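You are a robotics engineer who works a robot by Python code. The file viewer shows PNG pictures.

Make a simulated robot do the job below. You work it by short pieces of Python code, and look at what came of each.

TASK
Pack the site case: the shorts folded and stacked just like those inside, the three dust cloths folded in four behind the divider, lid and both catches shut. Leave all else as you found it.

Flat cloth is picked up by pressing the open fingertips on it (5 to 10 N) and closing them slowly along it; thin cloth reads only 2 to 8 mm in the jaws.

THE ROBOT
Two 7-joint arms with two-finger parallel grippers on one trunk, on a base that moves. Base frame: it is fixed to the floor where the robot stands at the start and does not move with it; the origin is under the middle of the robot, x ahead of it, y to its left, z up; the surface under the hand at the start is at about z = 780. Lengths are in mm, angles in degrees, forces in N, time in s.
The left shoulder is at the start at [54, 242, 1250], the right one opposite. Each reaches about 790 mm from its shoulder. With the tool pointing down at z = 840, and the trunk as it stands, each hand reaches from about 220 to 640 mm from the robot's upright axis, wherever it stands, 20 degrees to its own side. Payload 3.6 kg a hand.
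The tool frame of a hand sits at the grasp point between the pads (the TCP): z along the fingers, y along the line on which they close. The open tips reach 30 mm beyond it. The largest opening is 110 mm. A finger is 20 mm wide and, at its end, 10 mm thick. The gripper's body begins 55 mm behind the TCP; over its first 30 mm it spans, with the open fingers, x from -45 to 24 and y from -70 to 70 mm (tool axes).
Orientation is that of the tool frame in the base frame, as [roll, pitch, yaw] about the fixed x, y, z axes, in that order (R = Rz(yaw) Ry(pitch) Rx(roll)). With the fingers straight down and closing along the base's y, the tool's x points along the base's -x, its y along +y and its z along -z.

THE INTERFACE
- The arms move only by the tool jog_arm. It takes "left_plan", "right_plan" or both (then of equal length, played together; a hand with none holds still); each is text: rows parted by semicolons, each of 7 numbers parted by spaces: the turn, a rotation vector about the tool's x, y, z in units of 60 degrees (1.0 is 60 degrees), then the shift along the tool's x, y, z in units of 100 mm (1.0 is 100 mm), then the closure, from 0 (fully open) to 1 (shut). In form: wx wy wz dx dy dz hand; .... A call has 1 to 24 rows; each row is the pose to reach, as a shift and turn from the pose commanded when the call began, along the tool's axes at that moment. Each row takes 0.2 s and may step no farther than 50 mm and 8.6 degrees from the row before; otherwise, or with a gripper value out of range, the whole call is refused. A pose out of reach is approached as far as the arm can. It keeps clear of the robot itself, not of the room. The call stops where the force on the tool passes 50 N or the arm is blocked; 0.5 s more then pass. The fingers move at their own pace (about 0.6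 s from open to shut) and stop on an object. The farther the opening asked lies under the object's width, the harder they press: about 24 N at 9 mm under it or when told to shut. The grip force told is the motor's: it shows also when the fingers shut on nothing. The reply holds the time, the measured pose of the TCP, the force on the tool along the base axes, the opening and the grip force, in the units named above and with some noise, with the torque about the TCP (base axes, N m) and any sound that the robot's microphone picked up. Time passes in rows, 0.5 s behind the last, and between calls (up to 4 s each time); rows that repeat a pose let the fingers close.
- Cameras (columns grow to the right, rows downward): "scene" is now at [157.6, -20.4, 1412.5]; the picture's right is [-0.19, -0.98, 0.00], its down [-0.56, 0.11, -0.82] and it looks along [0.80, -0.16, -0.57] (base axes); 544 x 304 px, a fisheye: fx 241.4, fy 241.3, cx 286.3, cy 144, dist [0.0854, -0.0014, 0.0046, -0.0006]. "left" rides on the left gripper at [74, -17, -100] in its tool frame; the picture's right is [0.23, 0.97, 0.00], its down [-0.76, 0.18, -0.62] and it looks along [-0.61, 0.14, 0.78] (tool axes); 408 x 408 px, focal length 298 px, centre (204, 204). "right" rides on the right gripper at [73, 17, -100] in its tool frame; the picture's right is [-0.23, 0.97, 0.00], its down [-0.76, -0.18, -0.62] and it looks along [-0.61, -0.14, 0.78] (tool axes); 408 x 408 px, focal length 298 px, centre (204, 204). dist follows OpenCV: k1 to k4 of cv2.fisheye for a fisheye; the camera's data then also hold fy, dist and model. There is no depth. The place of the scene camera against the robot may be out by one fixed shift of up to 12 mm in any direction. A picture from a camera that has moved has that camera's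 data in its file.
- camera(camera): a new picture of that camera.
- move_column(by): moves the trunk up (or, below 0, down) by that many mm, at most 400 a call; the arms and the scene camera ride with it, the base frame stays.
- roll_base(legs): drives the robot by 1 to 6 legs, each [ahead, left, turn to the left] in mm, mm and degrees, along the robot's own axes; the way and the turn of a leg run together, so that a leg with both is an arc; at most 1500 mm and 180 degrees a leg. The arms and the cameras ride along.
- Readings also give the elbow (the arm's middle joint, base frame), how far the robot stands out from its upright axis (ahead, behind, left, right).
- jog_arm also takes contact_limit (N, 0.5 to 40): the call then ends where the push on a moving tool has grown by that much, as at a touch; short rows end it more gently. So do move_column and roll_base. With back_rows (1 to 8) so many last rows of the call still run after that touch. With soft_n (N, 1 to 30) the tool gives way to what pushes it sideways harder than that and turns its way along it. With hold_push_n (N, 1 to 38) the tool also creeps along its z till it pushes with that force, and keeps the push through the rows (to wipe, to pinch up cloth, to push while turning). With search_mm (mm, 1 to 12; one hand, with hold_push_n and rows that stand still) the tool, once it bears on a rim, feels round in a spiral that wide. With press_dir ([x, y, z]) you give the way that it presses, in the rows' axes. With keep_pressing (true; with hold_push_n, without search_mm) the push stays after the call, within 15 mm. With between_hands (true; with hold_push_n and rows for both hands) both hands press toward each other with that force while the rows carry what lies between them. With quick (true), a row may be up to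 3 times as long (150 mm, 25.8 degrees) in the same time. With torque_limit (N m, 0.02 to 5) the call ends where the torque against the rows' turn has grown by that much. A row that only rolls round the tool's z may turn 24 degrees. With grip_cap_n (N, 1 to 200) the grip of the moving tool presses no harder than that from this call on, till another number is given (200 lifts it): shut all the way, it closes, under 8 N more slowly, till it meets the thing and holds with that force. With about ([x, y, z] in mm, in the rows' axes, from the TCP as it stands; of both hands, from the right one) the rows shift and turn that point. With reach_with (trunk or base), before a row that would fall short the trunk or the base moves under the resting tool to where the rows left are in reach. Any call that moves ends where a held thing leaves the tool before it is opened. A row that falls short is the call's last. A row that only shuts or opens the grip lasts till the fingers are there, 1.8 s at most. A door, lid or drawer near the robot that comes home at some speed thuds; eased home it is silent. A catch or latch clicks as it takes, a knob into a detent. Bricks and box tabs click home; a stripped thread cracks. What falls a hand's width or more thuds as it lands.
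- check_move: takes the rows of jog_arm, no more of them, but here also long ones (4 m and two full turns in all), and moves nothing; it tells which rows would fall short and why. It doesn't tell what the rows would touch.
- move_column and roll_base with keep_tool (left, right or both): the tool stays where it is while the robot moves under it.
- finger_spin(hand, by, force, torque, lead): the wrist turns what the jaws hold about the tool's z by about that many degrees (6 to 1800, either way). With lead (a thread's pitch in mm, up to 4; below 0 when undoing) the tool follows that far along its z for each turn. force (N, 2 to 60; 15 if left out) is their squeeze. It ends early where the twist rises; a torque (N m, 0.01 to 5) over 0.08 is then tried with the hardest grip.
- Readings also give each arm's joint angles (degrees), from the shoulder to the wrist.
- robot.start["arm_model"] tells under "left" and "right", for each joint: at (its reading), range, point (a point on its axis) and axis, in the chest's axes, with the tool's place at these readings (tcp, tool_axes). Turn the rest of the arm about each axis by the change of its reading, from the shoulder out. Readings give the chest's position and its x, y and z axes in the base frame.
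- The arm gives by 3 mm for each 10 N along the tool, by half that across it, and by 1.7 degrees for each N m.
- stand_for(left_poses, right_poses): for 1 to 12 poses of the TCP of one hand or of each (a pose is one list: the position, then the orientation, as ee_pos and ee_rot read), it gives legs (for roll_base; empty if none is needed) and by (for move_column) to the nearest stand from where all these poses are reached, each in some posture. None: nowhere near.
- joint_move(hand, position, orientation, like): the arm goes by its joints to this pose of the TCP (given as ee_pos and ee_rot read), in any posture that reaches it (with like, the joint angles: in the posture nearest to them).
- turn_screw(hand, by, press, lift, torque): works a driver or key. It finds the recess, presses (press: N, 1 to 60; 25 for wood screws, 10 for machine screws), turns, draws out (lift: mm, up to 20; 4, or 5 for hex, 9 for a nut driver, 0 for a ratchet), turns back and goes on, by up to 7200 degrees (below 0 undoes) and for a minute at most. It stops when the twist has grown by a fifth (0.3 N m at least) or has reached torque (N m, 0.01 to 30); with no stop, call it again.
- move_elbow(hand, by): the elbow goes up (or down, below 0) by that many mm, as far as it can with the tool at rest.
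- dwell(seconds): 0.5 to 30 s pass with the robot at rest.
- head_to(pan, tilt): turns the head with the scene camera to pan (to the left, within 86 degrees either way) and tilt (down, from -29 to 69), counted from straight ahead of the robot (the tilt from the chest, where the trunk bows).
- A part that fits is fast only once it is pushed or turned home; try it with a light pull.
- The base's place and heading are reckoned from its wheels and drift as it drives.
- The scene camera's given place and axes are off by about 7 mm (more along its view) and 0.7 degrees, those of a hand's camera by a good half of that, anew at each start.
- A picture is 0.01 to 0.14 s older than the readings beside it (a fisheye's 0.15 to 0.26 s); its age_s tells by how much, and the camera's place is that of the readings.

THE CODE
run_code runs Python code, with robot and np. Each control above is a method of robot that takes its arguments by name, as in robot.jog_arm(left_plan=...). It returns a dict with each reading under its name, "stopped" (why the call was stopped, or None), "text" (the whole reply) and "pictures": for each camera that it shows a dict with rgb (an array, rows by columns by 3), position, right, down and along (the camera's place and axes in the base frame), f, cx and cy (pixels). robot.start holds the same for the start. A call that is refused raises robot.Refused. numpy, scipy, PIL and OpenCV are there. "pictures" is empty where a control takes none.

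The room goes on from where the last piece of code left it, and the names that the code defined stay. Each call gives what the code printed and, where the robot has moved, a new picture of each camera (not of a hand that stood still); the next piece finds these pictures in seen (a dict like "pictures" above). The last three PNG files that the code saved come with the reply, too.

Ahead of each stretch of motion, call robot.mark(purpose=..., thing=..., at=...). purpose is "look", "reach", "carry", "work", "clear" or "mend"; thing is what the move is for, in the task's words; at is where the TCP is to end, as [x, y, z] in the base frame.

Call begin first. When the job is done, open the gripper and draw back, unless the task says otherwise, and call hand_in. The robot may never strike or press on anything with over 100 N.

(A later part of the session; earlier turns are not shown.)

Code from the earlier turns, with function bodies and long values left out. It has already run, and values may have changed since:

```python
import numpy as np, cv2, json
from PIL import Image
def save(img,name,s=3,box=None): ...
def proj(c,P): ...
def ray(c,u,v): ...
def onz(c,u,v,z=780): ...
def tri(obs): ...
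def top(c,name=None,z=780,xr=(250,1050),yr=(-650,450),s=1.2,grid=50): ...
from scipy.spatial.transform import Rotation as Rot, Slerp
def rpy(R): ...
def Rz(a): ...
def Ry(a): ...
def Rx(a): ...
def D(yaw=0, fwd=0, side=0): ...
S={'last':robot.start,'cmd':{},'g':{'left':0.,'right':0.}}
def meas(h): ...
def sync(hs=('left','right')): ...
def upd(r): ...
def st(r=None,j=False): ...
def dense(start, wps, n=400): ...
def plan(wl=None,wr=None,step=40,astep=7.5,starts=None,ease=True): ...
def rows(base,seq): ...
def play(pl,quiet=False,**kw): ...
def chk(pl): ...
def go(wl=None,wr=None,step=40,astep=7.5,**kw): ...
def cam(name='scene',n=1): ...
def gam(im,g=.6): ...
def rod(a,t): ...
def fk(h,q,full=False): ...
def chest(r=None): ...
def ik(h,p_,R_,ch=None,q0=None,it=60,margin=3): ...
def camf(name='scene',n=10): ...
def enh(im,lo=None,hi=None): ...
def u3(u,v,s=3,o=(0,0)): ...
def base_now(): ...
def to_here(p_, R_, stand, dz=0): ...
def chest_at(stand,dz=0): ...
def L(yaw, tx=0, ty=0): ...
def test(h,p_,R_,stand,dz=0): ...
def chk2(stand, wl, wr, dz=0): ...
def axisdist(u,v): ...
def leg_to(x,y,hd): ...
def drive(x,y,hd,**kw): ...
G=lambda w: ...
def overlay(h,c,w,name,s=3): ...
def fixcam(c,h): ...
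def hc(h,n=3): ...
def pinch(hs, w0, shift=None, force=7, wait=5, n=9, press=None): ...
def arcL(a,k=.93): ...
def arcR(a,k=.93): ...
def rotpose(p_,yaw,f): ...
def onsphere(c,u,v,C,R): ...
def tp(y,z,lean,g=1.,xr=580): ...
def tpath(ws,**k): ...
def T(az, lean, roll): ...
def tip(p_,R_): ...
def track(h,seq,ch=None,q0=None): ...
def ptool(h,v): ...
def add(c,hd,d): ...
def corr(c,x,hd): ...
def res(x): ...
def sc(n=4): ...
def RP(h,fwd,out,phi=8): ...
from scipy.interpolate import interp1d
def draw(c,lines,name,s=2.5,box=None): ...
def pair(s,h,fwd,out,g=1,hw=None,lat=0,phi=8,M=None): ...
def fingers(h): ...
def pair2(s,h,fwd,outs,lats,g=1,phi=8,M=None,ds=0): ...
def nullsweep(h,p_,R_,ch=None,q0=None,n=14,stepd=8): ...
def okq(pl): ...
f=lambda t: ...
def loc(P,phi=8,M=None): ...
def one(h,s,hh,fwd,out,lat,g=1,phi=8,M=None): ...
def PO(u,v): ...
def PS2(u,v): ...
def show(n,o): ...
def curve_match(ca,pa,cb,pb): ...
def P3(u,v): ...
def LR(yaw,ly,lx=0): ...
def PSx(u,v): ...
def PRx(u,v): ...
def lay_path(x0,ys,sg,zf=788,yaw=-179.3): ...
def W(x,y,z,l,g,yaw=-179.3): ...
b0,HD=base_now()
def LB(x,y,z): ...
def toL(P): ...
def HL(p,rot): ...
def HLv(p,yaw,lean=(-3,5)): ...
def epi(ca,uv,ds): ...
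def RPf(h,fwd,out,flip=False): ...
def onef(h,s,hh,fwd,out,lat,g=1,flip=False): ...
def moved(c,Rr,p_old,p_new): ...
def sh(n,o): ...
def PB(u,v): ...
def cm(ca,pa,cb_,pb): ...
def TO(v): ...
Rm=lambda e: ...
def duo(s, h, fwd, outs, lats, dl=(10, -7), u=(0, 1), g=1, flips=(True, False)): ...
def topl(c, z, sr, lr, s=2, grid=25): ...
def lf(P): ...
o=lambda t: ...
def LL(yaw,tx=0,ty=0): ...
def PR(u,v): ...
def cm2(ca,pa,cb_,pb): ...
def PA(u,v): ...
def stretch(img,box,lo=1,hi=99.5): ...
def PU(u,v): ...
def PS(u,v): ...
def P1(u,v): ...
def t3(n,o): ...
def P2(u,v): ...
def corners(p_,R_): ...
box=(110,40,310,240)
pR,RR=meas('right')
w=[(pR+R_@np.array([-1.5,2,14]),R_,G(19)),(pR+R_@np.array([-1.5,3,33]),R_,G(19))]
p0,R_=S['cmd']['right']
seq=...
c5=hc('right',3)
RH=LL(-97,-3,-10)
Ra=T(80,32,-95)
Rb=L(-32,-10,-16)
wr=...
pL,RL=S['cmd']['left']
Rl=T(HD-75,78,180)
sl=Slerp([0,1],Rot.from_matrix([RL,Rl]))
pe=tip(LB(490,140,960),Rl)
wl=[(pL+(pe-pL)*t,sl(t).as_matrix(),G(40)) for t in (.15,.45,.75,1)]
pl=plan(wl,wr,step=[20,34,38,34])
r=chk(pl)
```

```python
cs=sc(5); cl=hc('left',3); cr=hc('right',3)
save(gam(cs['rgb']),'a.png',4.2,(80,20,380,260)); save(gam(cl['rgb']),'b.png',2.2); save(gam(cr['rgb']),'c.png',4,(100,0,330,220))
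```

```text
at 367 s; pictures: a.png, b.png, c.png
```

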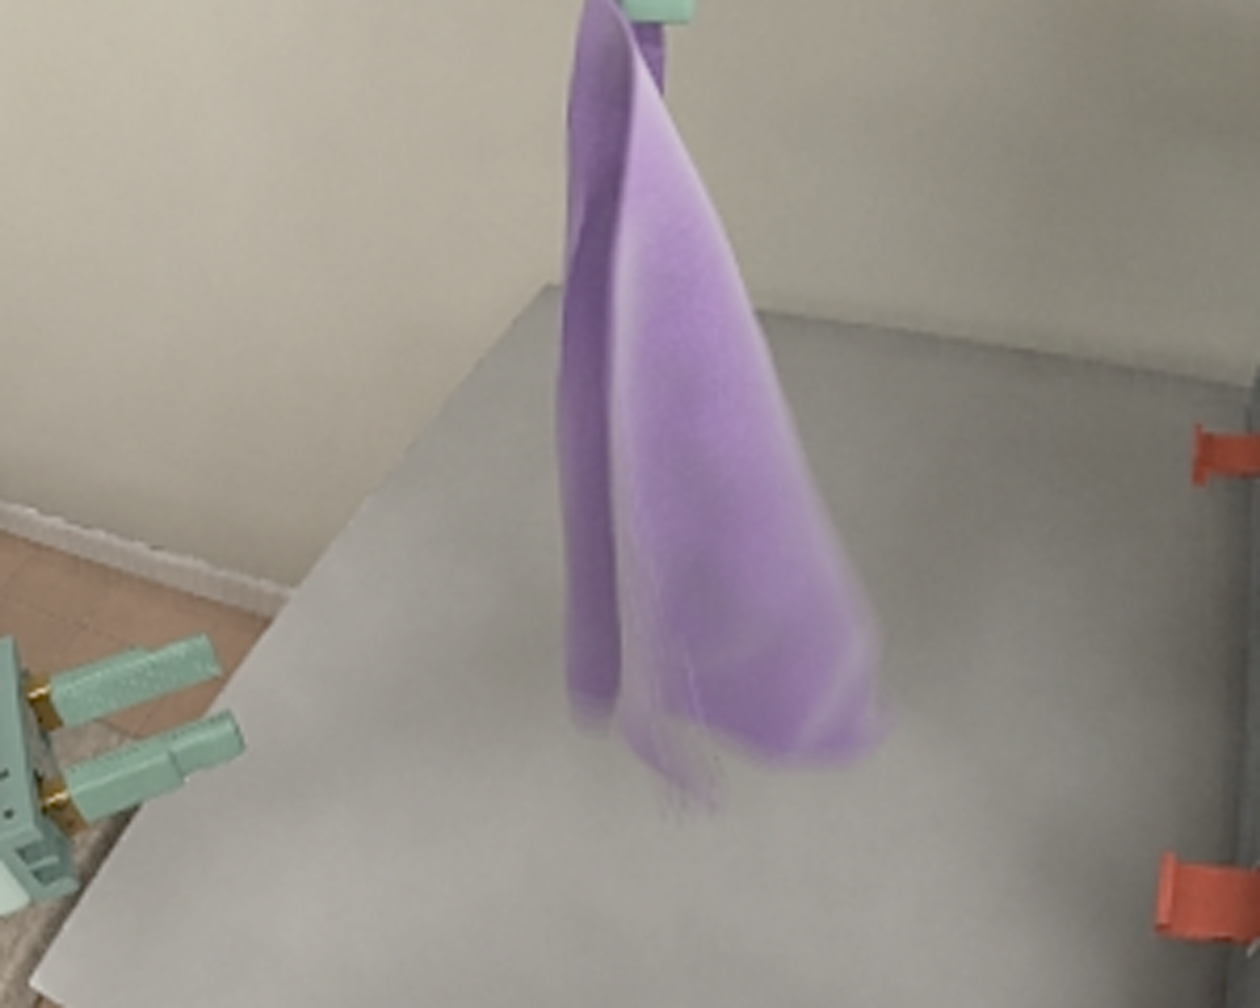

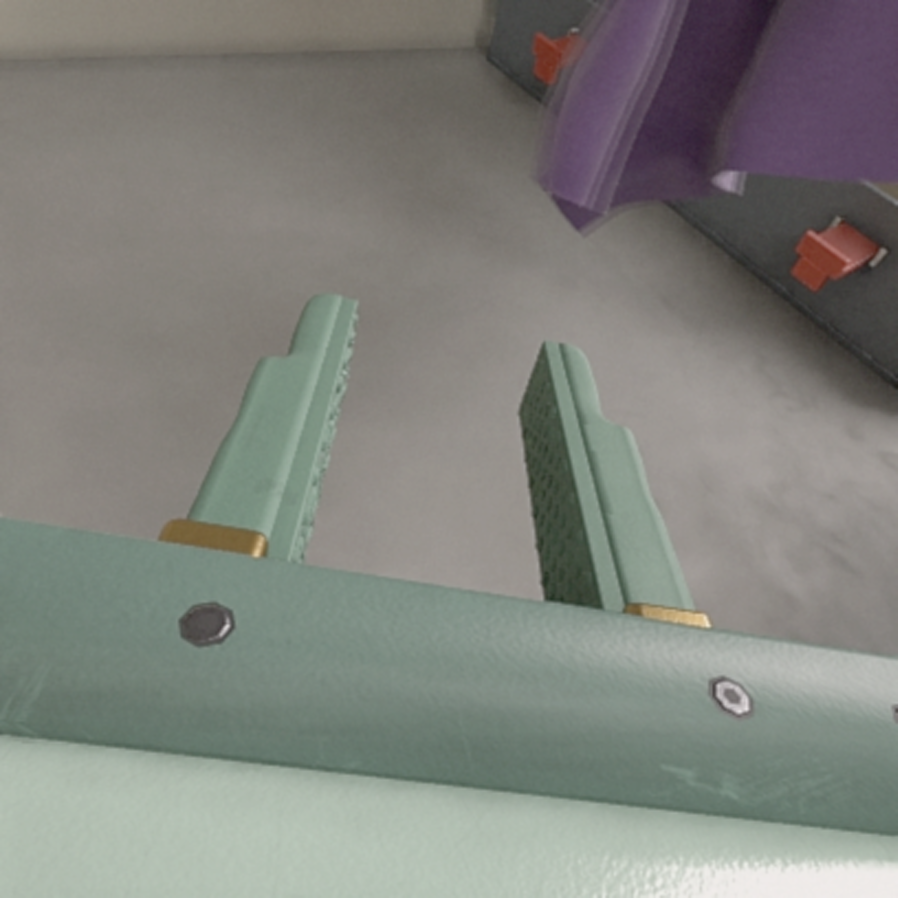

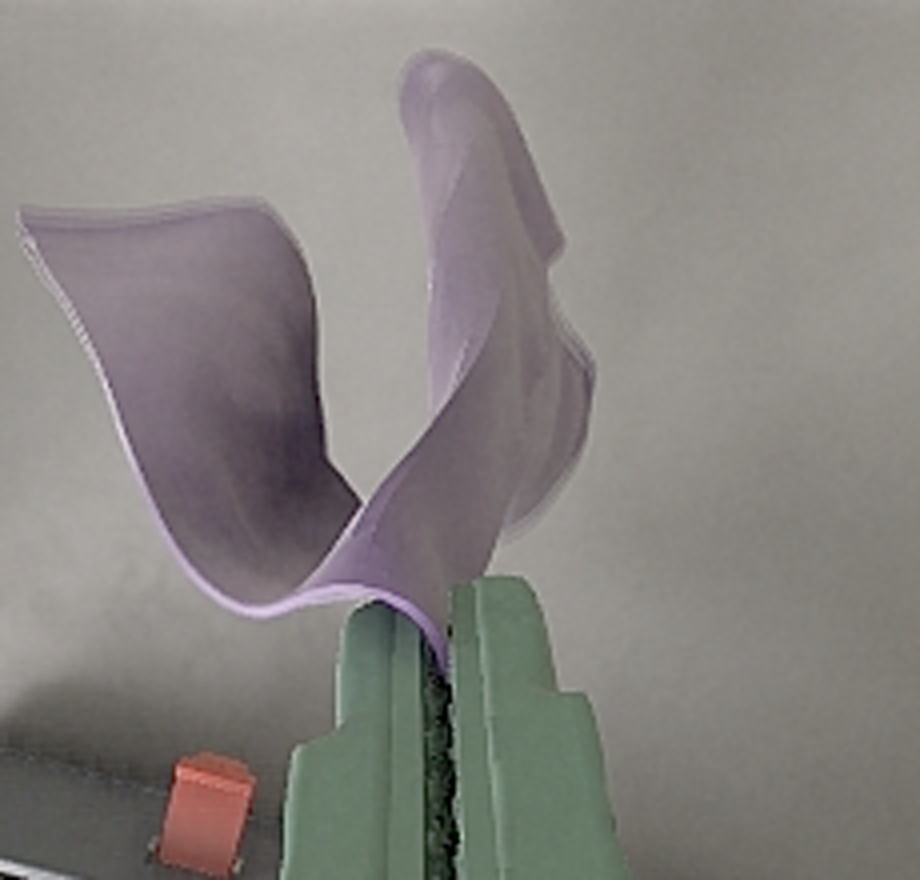

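```python
cs=sc(3); cl=hc('left',2); cr=hc('right',2)
save(gam(cs['rgb']),'a.png',8,(180,130,310,240)); save(gam(cr['rgb']),'c.png',4,(70,0,330,220)); print(S['last']['time_s'])
```

```text
365.0
at 371 s; pictures: a.png, c.png
```

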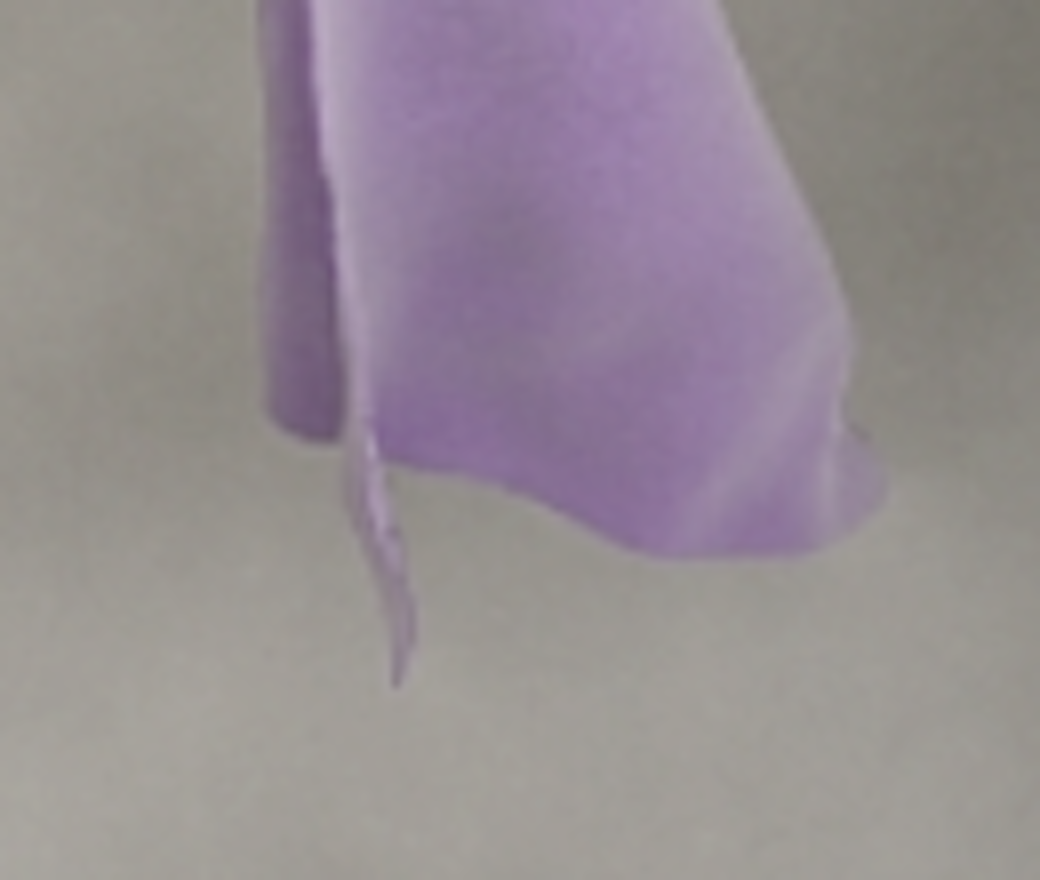

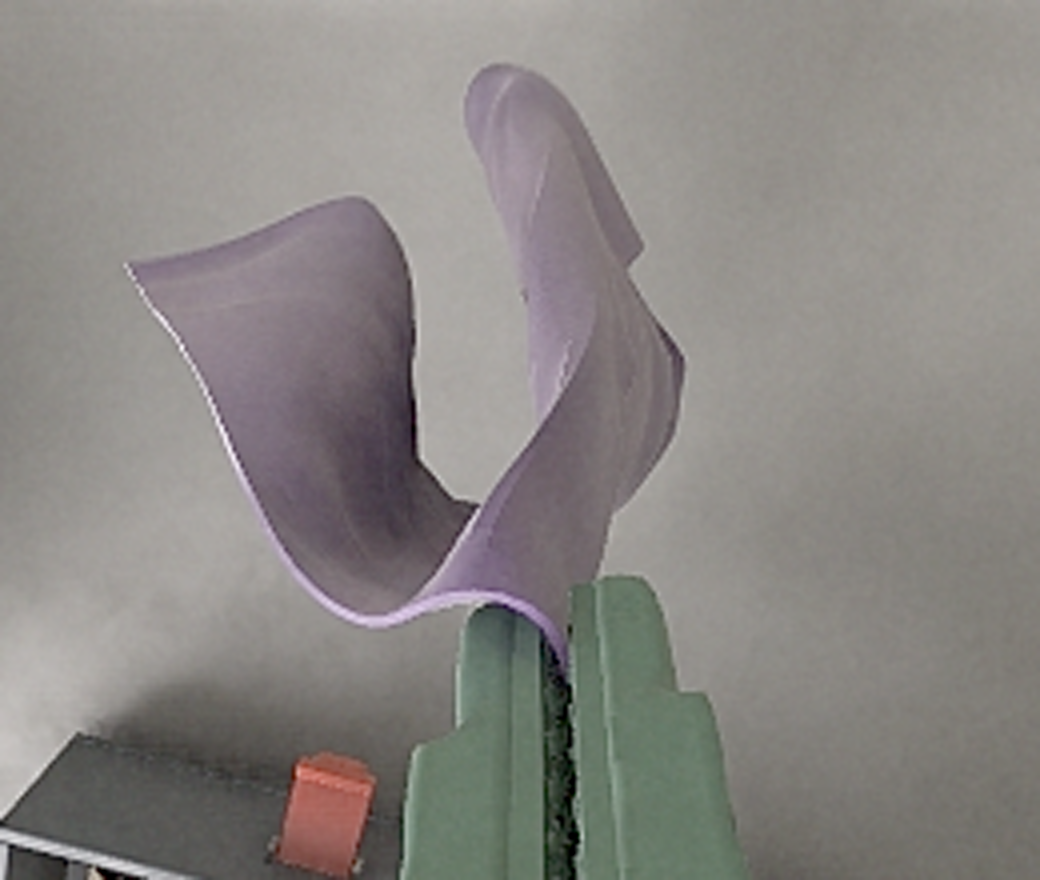

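```python
def PS(u,v): return (cs,*u3(u,v,8,(180,130)))
def PR(u,v): return (cr,*u3(u,v,4,(70,0)))
K,e=tri([PS(397,690),PR(125,262)]); print(toL(K),e, np.linalg.norm(K-ptool('right',[0,0,30])))
for p in ((200,250),(270,225),(340,198)): print(toL(onz(*PR(*p),K[2]-3)))
tR=ptool('right',[0,0,30]); RH0=S['cmd']['right'][1]
rot=-72
Rn=Rz(rot)@RH0; tn=LB(465,-85,1210); Kn=tn+Rz(rot)@(K-tR); print('new corner',toL(Kn))
Rl=T(HD-72,80,180); d=Rl[:,2]
wl=[(tip(Kn-75*d+[0,0,-5],Rl),Rl,G(40))]; wr=[(tip(tn,Rn),Rn,1)]
pl=plan(wl,wr,step=20,astep=4.5); r=chk(pl)
for h in ('left','right'):
    q,w_,pts=track(h,pl[h]); print(q.round(),round(w_,1),pts[3].round())
```

```text
[359.2 -12.8 978.1] [array([-0.8,  0.3]), array([0.6, 1.1])] 262.7230690885583
[379.8 -16.  975.1]
[401.4 -17.2 975.1]
[422.7 -17.8 975.1]
new corner [501.1  36.7 980. ]
17 rows: every row is in reach
[ 29.  48. -26. 116. -84.  49. -67.] 0.1 [108. 313. 967.]
[ 122.   22.  -70.   91. -138.  149.    2.] 0.2 [ 736. -210. 1289.]
at 372 s; pictures: scene
```

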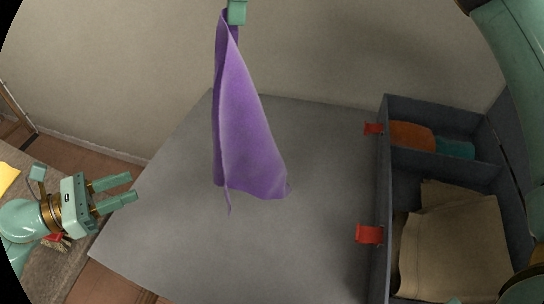

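```python
def smooth(hs,n):
    out={}
    for h,(p1,R1,g1) in hs.items():
        p0,R0_=S['cmd'][h]; g0=S['g'][h]; sl=Slerp([0,1],Rot.from_matrix([R0_,R1])); ts=[(1-np.cos(np.pi*(i+1)/n))/2 for i in range(n)]
        out[h]=[(p0+(p1-p0)*t,sl(min(t,1)).as_matrix(),g0+(g1-g0)*t) for t in ts]
    return out
pl=smooth({'left':wl[0],'right':wr[0]},16); r=chk(pl)
if 'short' not in r['text']:
    robot.mark(purpose='reach',thing='dust cloth (purple), second corner',at=wl[0][0].round().tolist())
    play(pl)
```

```text
16 rows: every row is in reach
t 375.4 stopped: None
  left [545.1, 230.1, 993.7] [178.5, -80.0, -32.7] F [3.6, 0.8, -2.4] w 40.1 gf 0.2 
  right [671.7, 50.0, 1237.8] [178.2, -10.4, 48.9] F [-0.4, -0.4, -0.4] w 1.8 gf 24.0
at 375 s; pictures: scene, right, left
```

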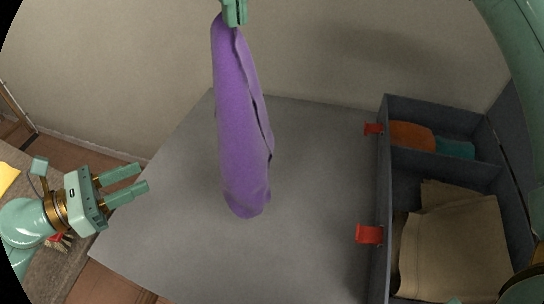

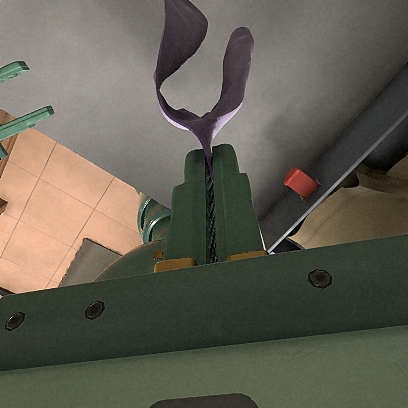

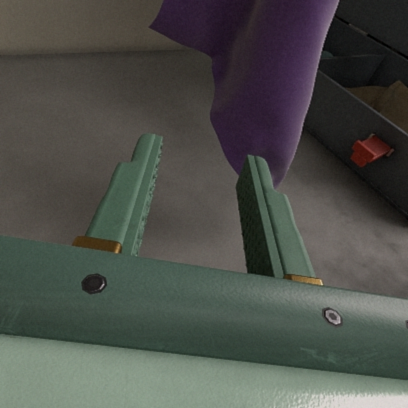

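```python
cs=sc(2); cl=hc('left',2); cr=hc('right',2)
save(gam(cs['rgb']),'a.png',6,(100,110,290,240)); save(gam(cl['rgb']),'b.png',2.2); save(gam(cr['rgb']),'c.png',4,(40,0,300,220))
```

```text
at 377 s; pictures: a.png, b.png, c.png
```

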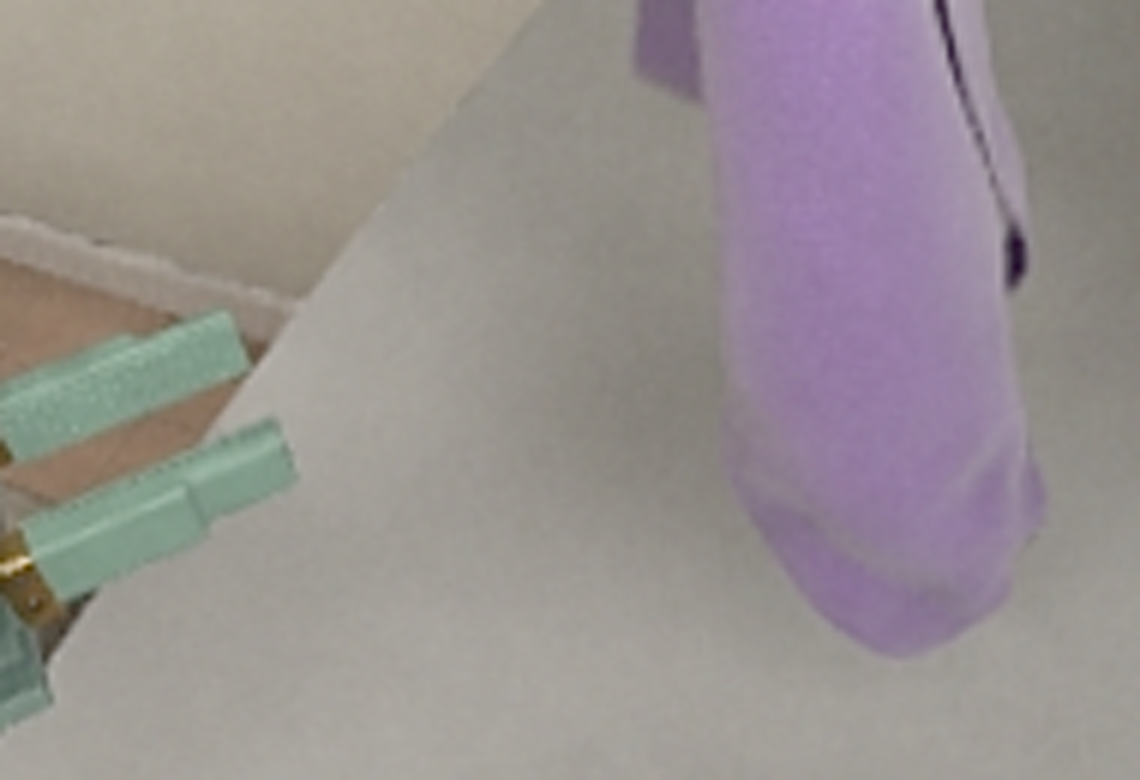

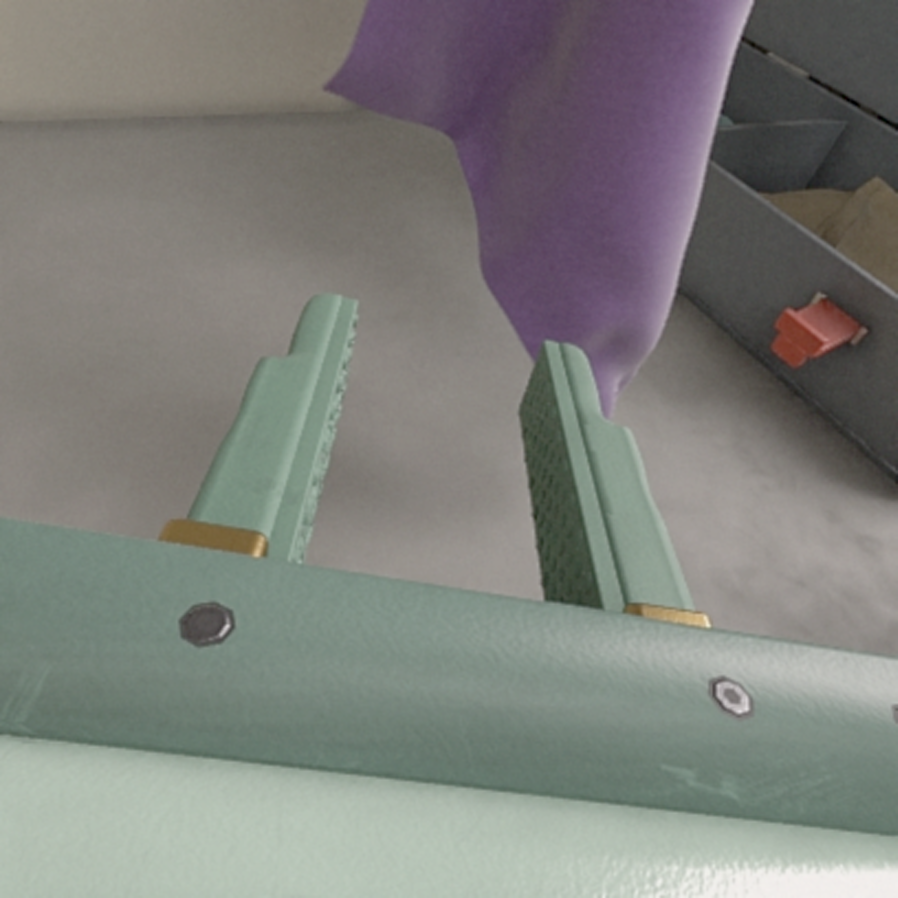

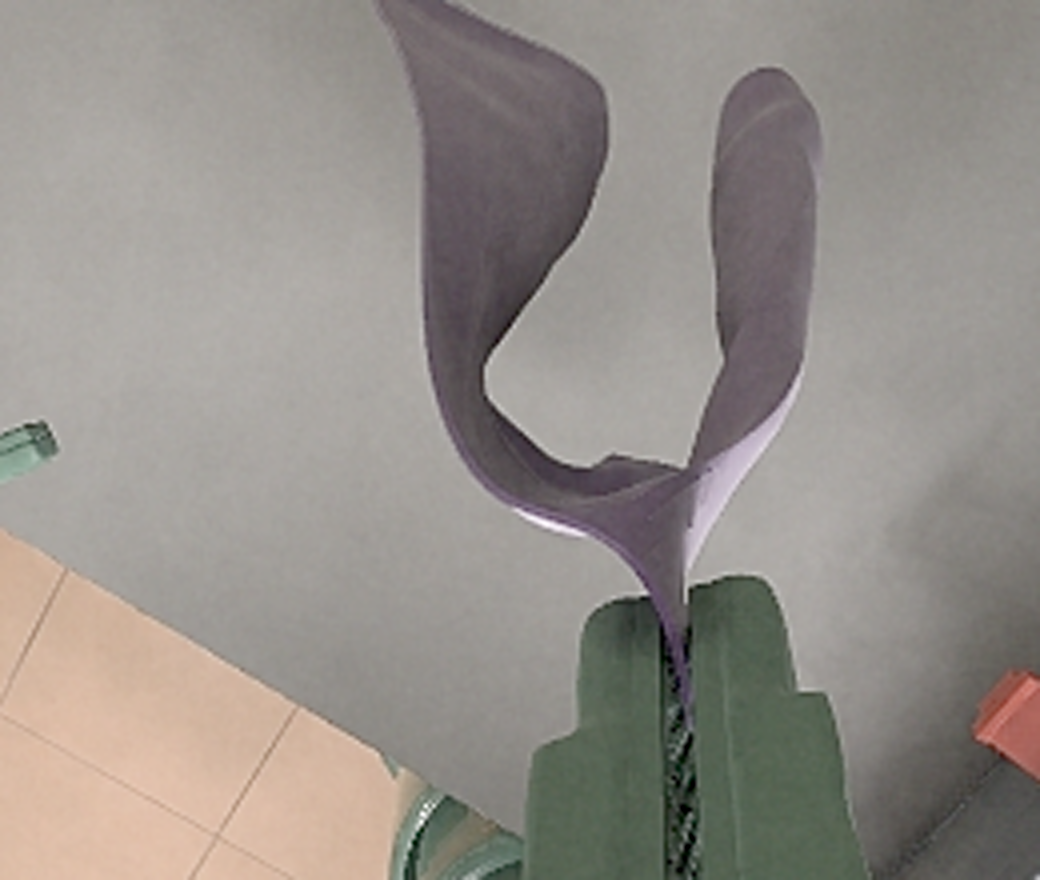

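```python
cs=sc(2); cl=hc('left',2); cr=hc('right',2)
save(gam(cs['rgb']),'a.png',10,(185,80,265,140)); save(gam(cl['rgb']),'b.png',6,(130,0,260,110)); save(gam(cr['rgb']),'c.png',7,(110,0,230,100))
```

```text
at 380 s; pictures: a.png, b.png, c.png
```

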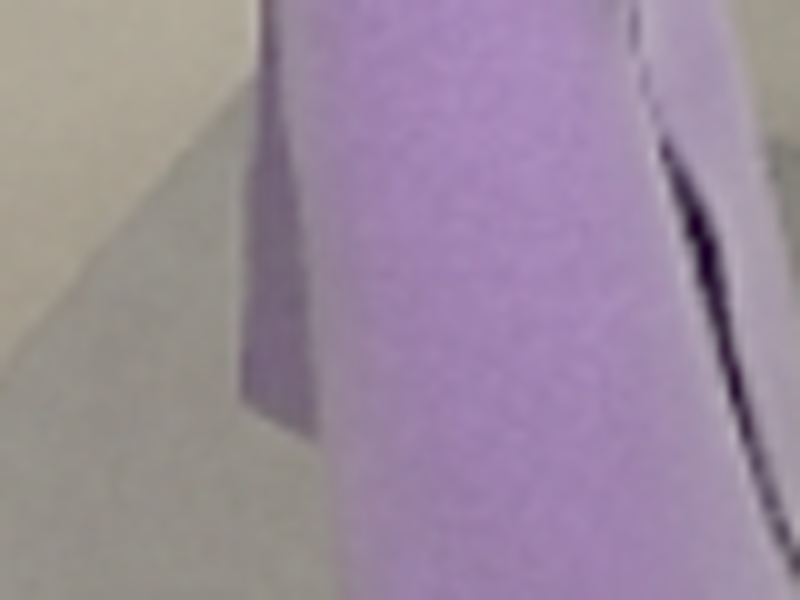

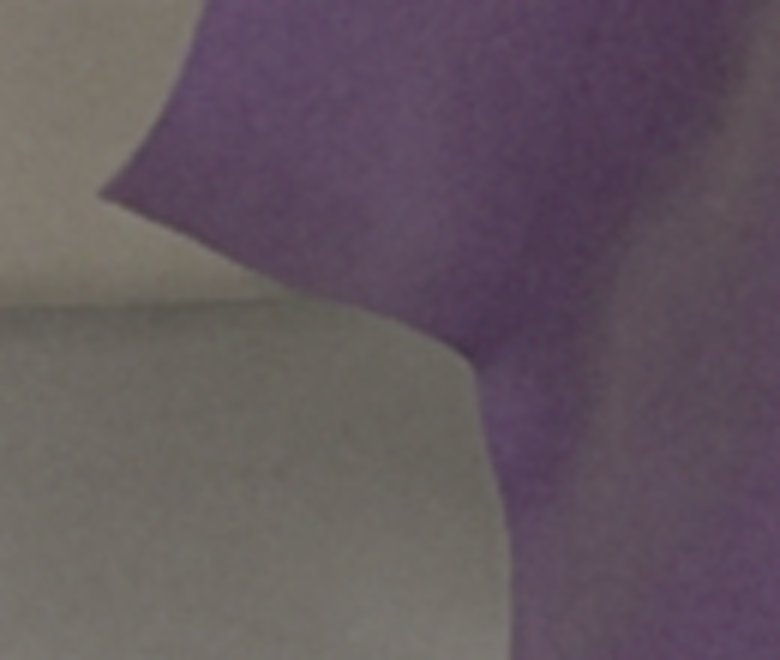

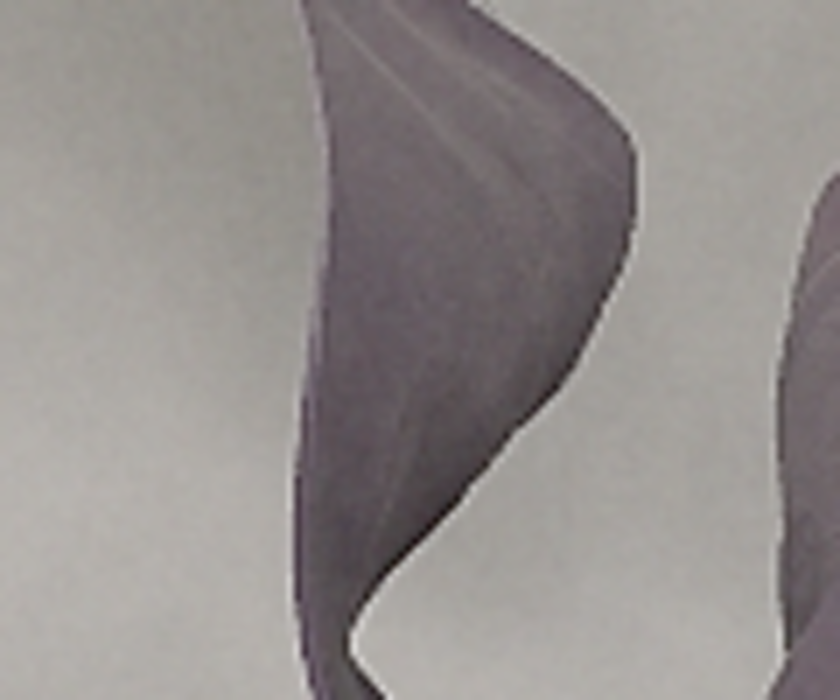

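```python
def PS(u,v): return (cs,*u3(u,v,10,(185,80)))
def PL(u,v): return (cl,*u3(u,v,6,(130,0)))
def PR(u,v): return (cr,*u3(u,v,7,(110,0)))
K,e=tri([PS(240,402),PL(97,194)]); print(toL(K),e,np.linalg.norm(K-ptool('right',[0,0,30])),proj(cr,K))
def cm3(ca,pa,cb_,pb):
    pb=np.array(pb,float); tt=np.linspace(0,1,len(pb)); db=interp1d(tt,pb,axis=0)(np.linspace(0,1,150))
    for u,v in pa:
        e=[np.abs(np.array(tri([ca(u,v),cb_(*q)])[1])).sum() for q in db]; i=int(np.argmin(e)); P,_=tri([ca(u,v),cb_(*db[i])]); print((u,v),toL(P),round(e[i],1))
cm3(PR,[(470,0),(550,60),(625,130),(635,220),(570,380)],PL,[(97,194),(200,245),(300,293),(400,320),(475,368),(510,540),(512,660)])
cm3(PS,[(280,422),(318,440)],PL,[(97,194),(200,245),(300,293),(400,320)])
print('side'); cm3(PS,[(243,300),(248,200)],PL,[(97,194),(150,135),(185,70),(205,0)])
```

```text
[577.6 -23.  987.6] [array([0.3, 1.3]), array([-1.6, -3.6])] 255.81375351117543 [144.55509742 -21.13848661]
(470, 0) [561.5 -51.8 971.8] 0.3
(550, 60) [553.8 -63.1 967.2] 0.1
(625, 130) [544.4 -74.1 963.9] 0.3
(635, 220) [532.4 -75.  961.3] 0.3
(570, 380) [508.9 -60.9 922.7] 0.0
(280, 422) [578.6 -29.9 982.5] 0.0
(318, 440) [573.4 -36.5 979.3] 0.0
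side
(243, 300) [ 569.4  -29.6 1014.9] 14.2
(248, 200) [ 576.8  -35.4 1021.2] 38.7
at 380 s; pictures: none, as the robot has not moved
```

```python
Rl=T(HD-110,82,180); d=Rl[:,2]; Kc=K+[0,0,3]
Rmid=T(HD-100,81,180)
wl=[(tip(Kc-60*Rmid[:,2],Rmid),Rmid,G(40)),(tip(Kc-20*d,Rl),Rl,G(38)),(tip(Kc+20*d,Rl),Rl,G(38))]
pl=plan(wl,None,step=[30,22,15],astep=6); r=chk(pl); q,w_,pts=track('left',pl['left']); print(q.round(),round(w_,1),pts[3].round())
if 'short' not in r['text']:
    robot.mark(purpose='reach',thing='dust cloth (purple), second corner',at=wl[-1][0].round().tolist())
    play(pl); cl2=hc('left',2); cs2=sc(2); save(gam(cl2['rgb']),'b.png',5,(110,50,310,250)); save(gam(cs2['rgb']),'a.png',8,(150,70,270,160))
```

```text
11 rows: every row is in reach
[  76.    5.  -55.   33.  -81.  106. -127.] 0.2 [ 398.  260. 1054.]
t 383.1 stopped: None
  left [725.1, 181.6, 992.3] [177.7, -82.1, -69.7] F [3.0, 0.7, -2.0] w 37.1 gf 0.1 
  right [672.3, 50.4, 1238.1] [178.2, -10.4, 49.0] F [-0.2, -0.7, -0.5] w 1.8 gf 23.8
at 383 s; pictures: scene, left, b.png, a.png
```

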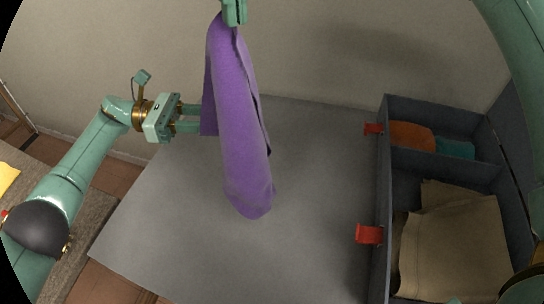

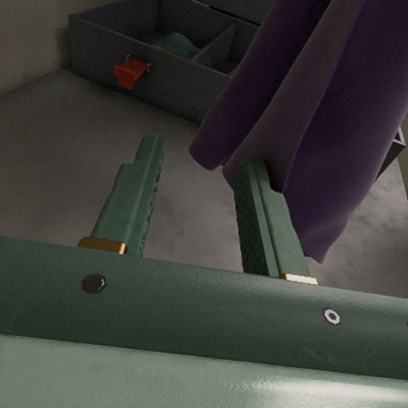

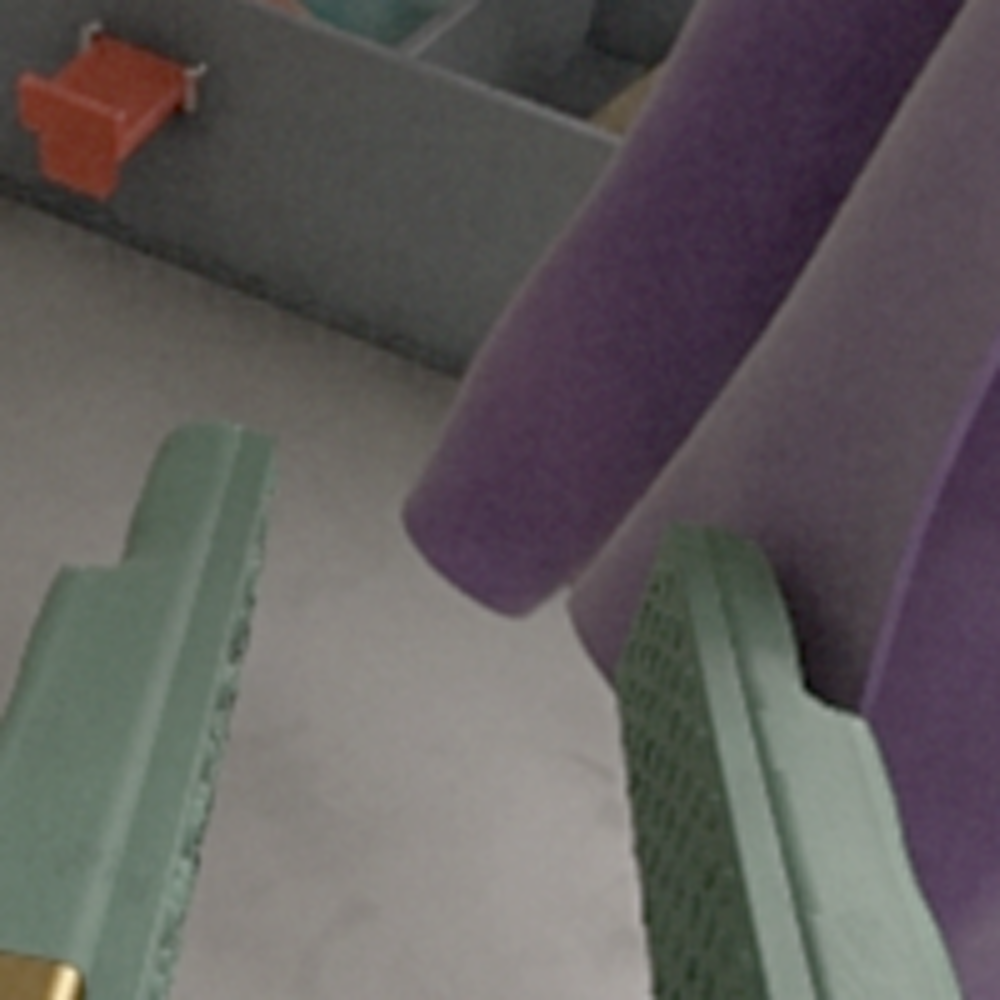

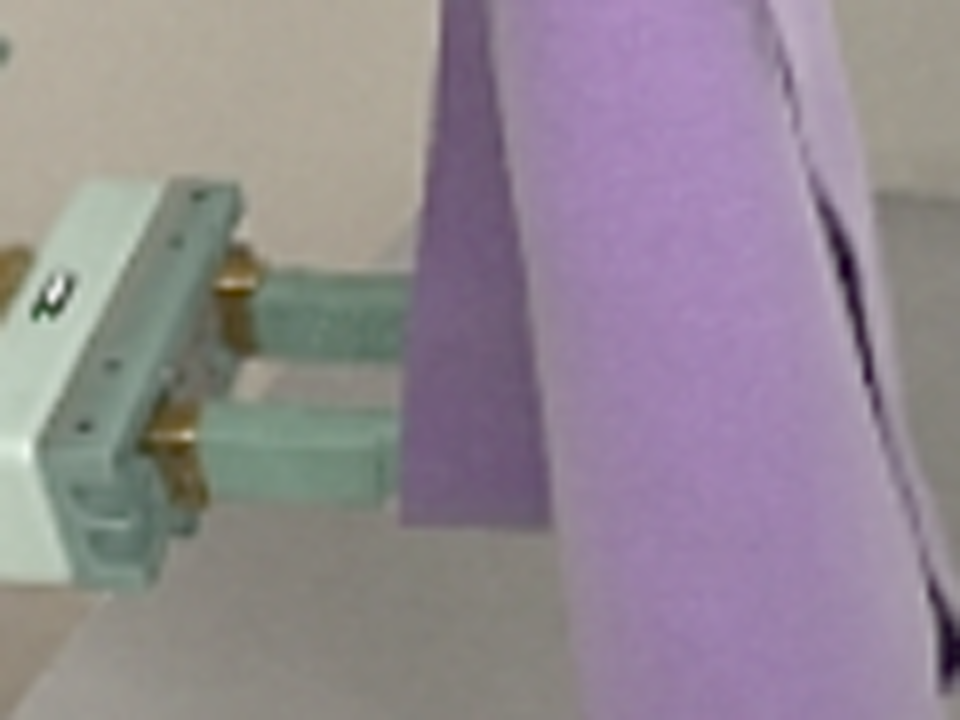

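```python
ims=[]
for i in range(4):
    c=cam('scene',1); ims.append(gam(c['rgb'])[85:155,160:290])
    c_=cam('right',1)
Image.fromarray(cv2.resize(np.vstack([np.hstack(ims[:2]),np.hstack(ims[2:])]),None,fx=4.5,fy=4.5,interpolation=cv2.INTER_CUBIC)).save('a.png')
cs2=sc(2); cl2=hc('left',2); cr2=hc('right',2); save(gam(cl2['rgb']),'b.png',2.2); save(gam(cr2['rgb']),'c.png',4,(0,0,260,200))
```

```text
at 384 s; pictures: a.png, b.png, c.png
```

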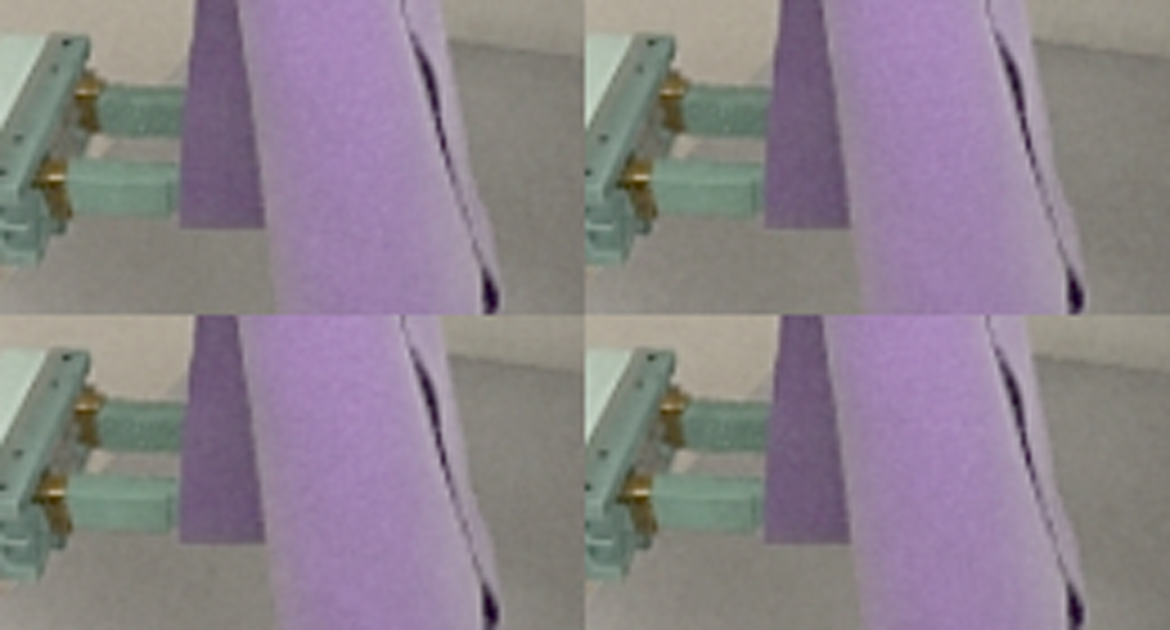

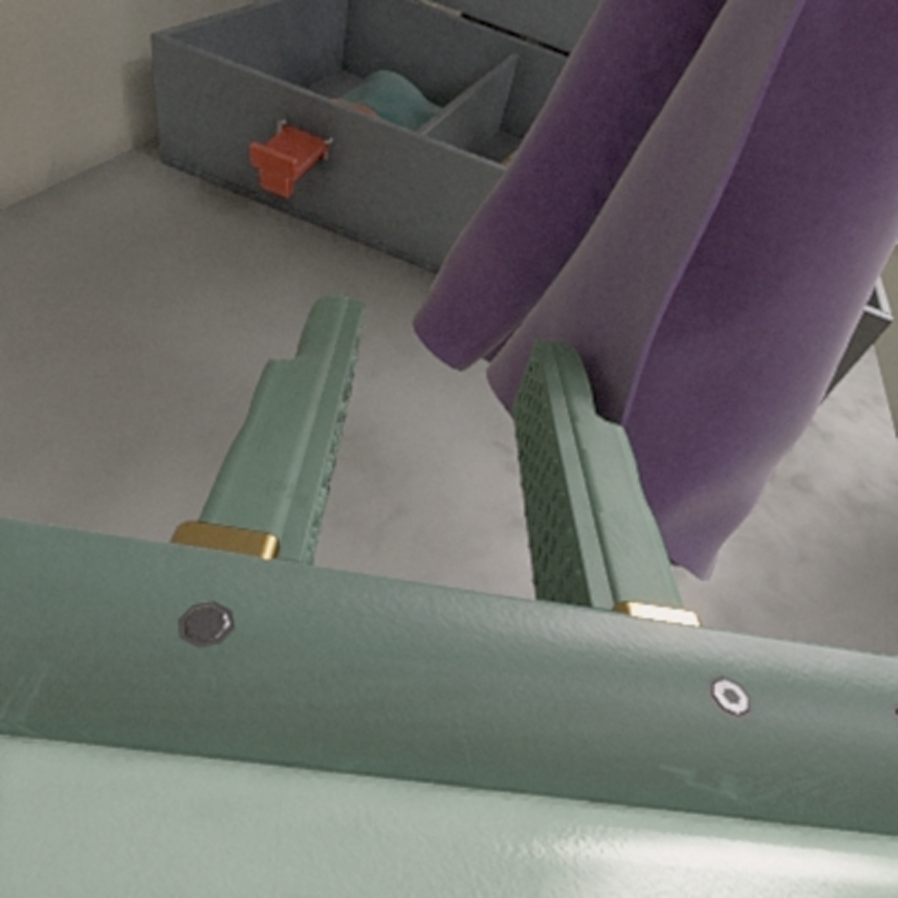

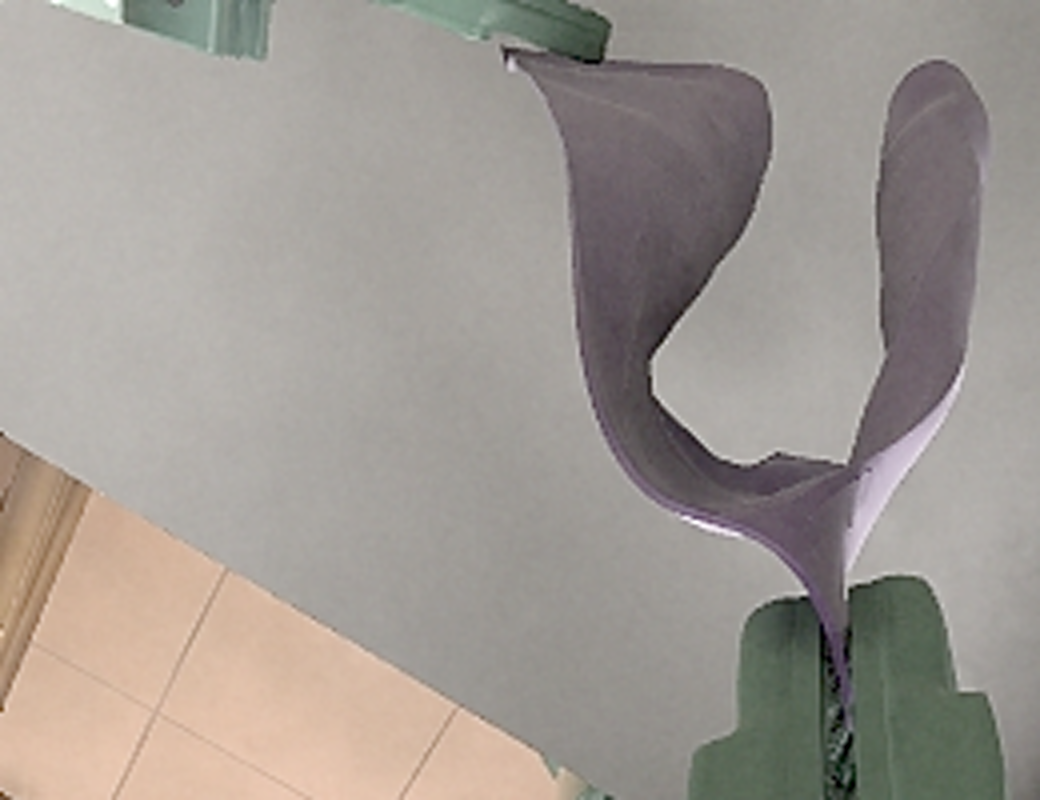

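```python
p0,Rl=S['cmd']['left']
robot.mark(purpose='mend',thing='dust cloth (purple), second corner missed',at=(p0-45*Rl[:,2]).round().tolist())
play(smooth({'left':(p0-45*Rl[:,2],Rl,G(44))},6))
```

```text
t 385.3 stopped: None
  left [711.4, 224.5, 998.5] [177.2, -82.2, -69.1] F [2.5, 0.7, -2.2] w 44.2 gf 0.1 
  right [672.3, 50.3, 1238.1] [178.2, -10.4, 49.0] F [-0.2, -0.8, -0.1] w 1.8 gf 24.1
at 385 s; pictures: scene, left
```

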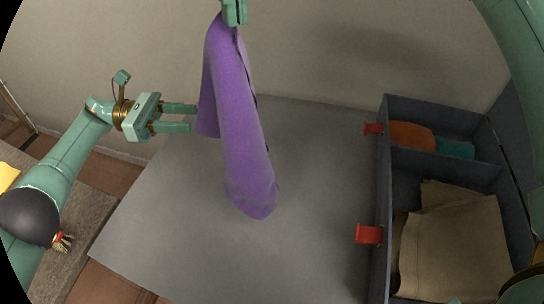

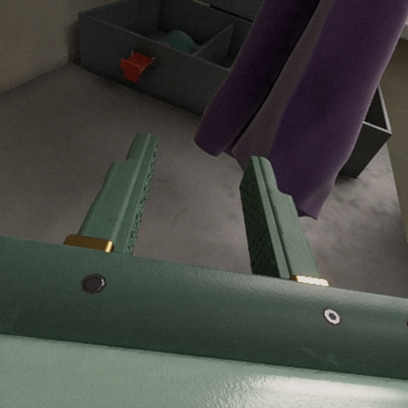

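```python
ims=[]
for i in range(6):
    c=cam('left',1); ims.append(gam(c['rgb'])[60:220,140:300]); cam('scene',1); cam('right',1)
Image.fromarray(cv2.resize(np.vstack([np.hstack(ims[:3]),np.hstack(ims[3:])]),None,fx=2.5,fy=2.5,interpolation=cv2.INTER_CUBIC)).save('c.png')
cs2=sc(2); cl2=hc('left',1); cr2=hc('right',1); save(gam(cl2['rgb']),'b.png',5,(110,50,310,250)); save(gam(cs2['rgb']),'a.png',8,(150,70,270,160))
```

```text
at 387 s; pictures: c.png, b.png, a.png
```

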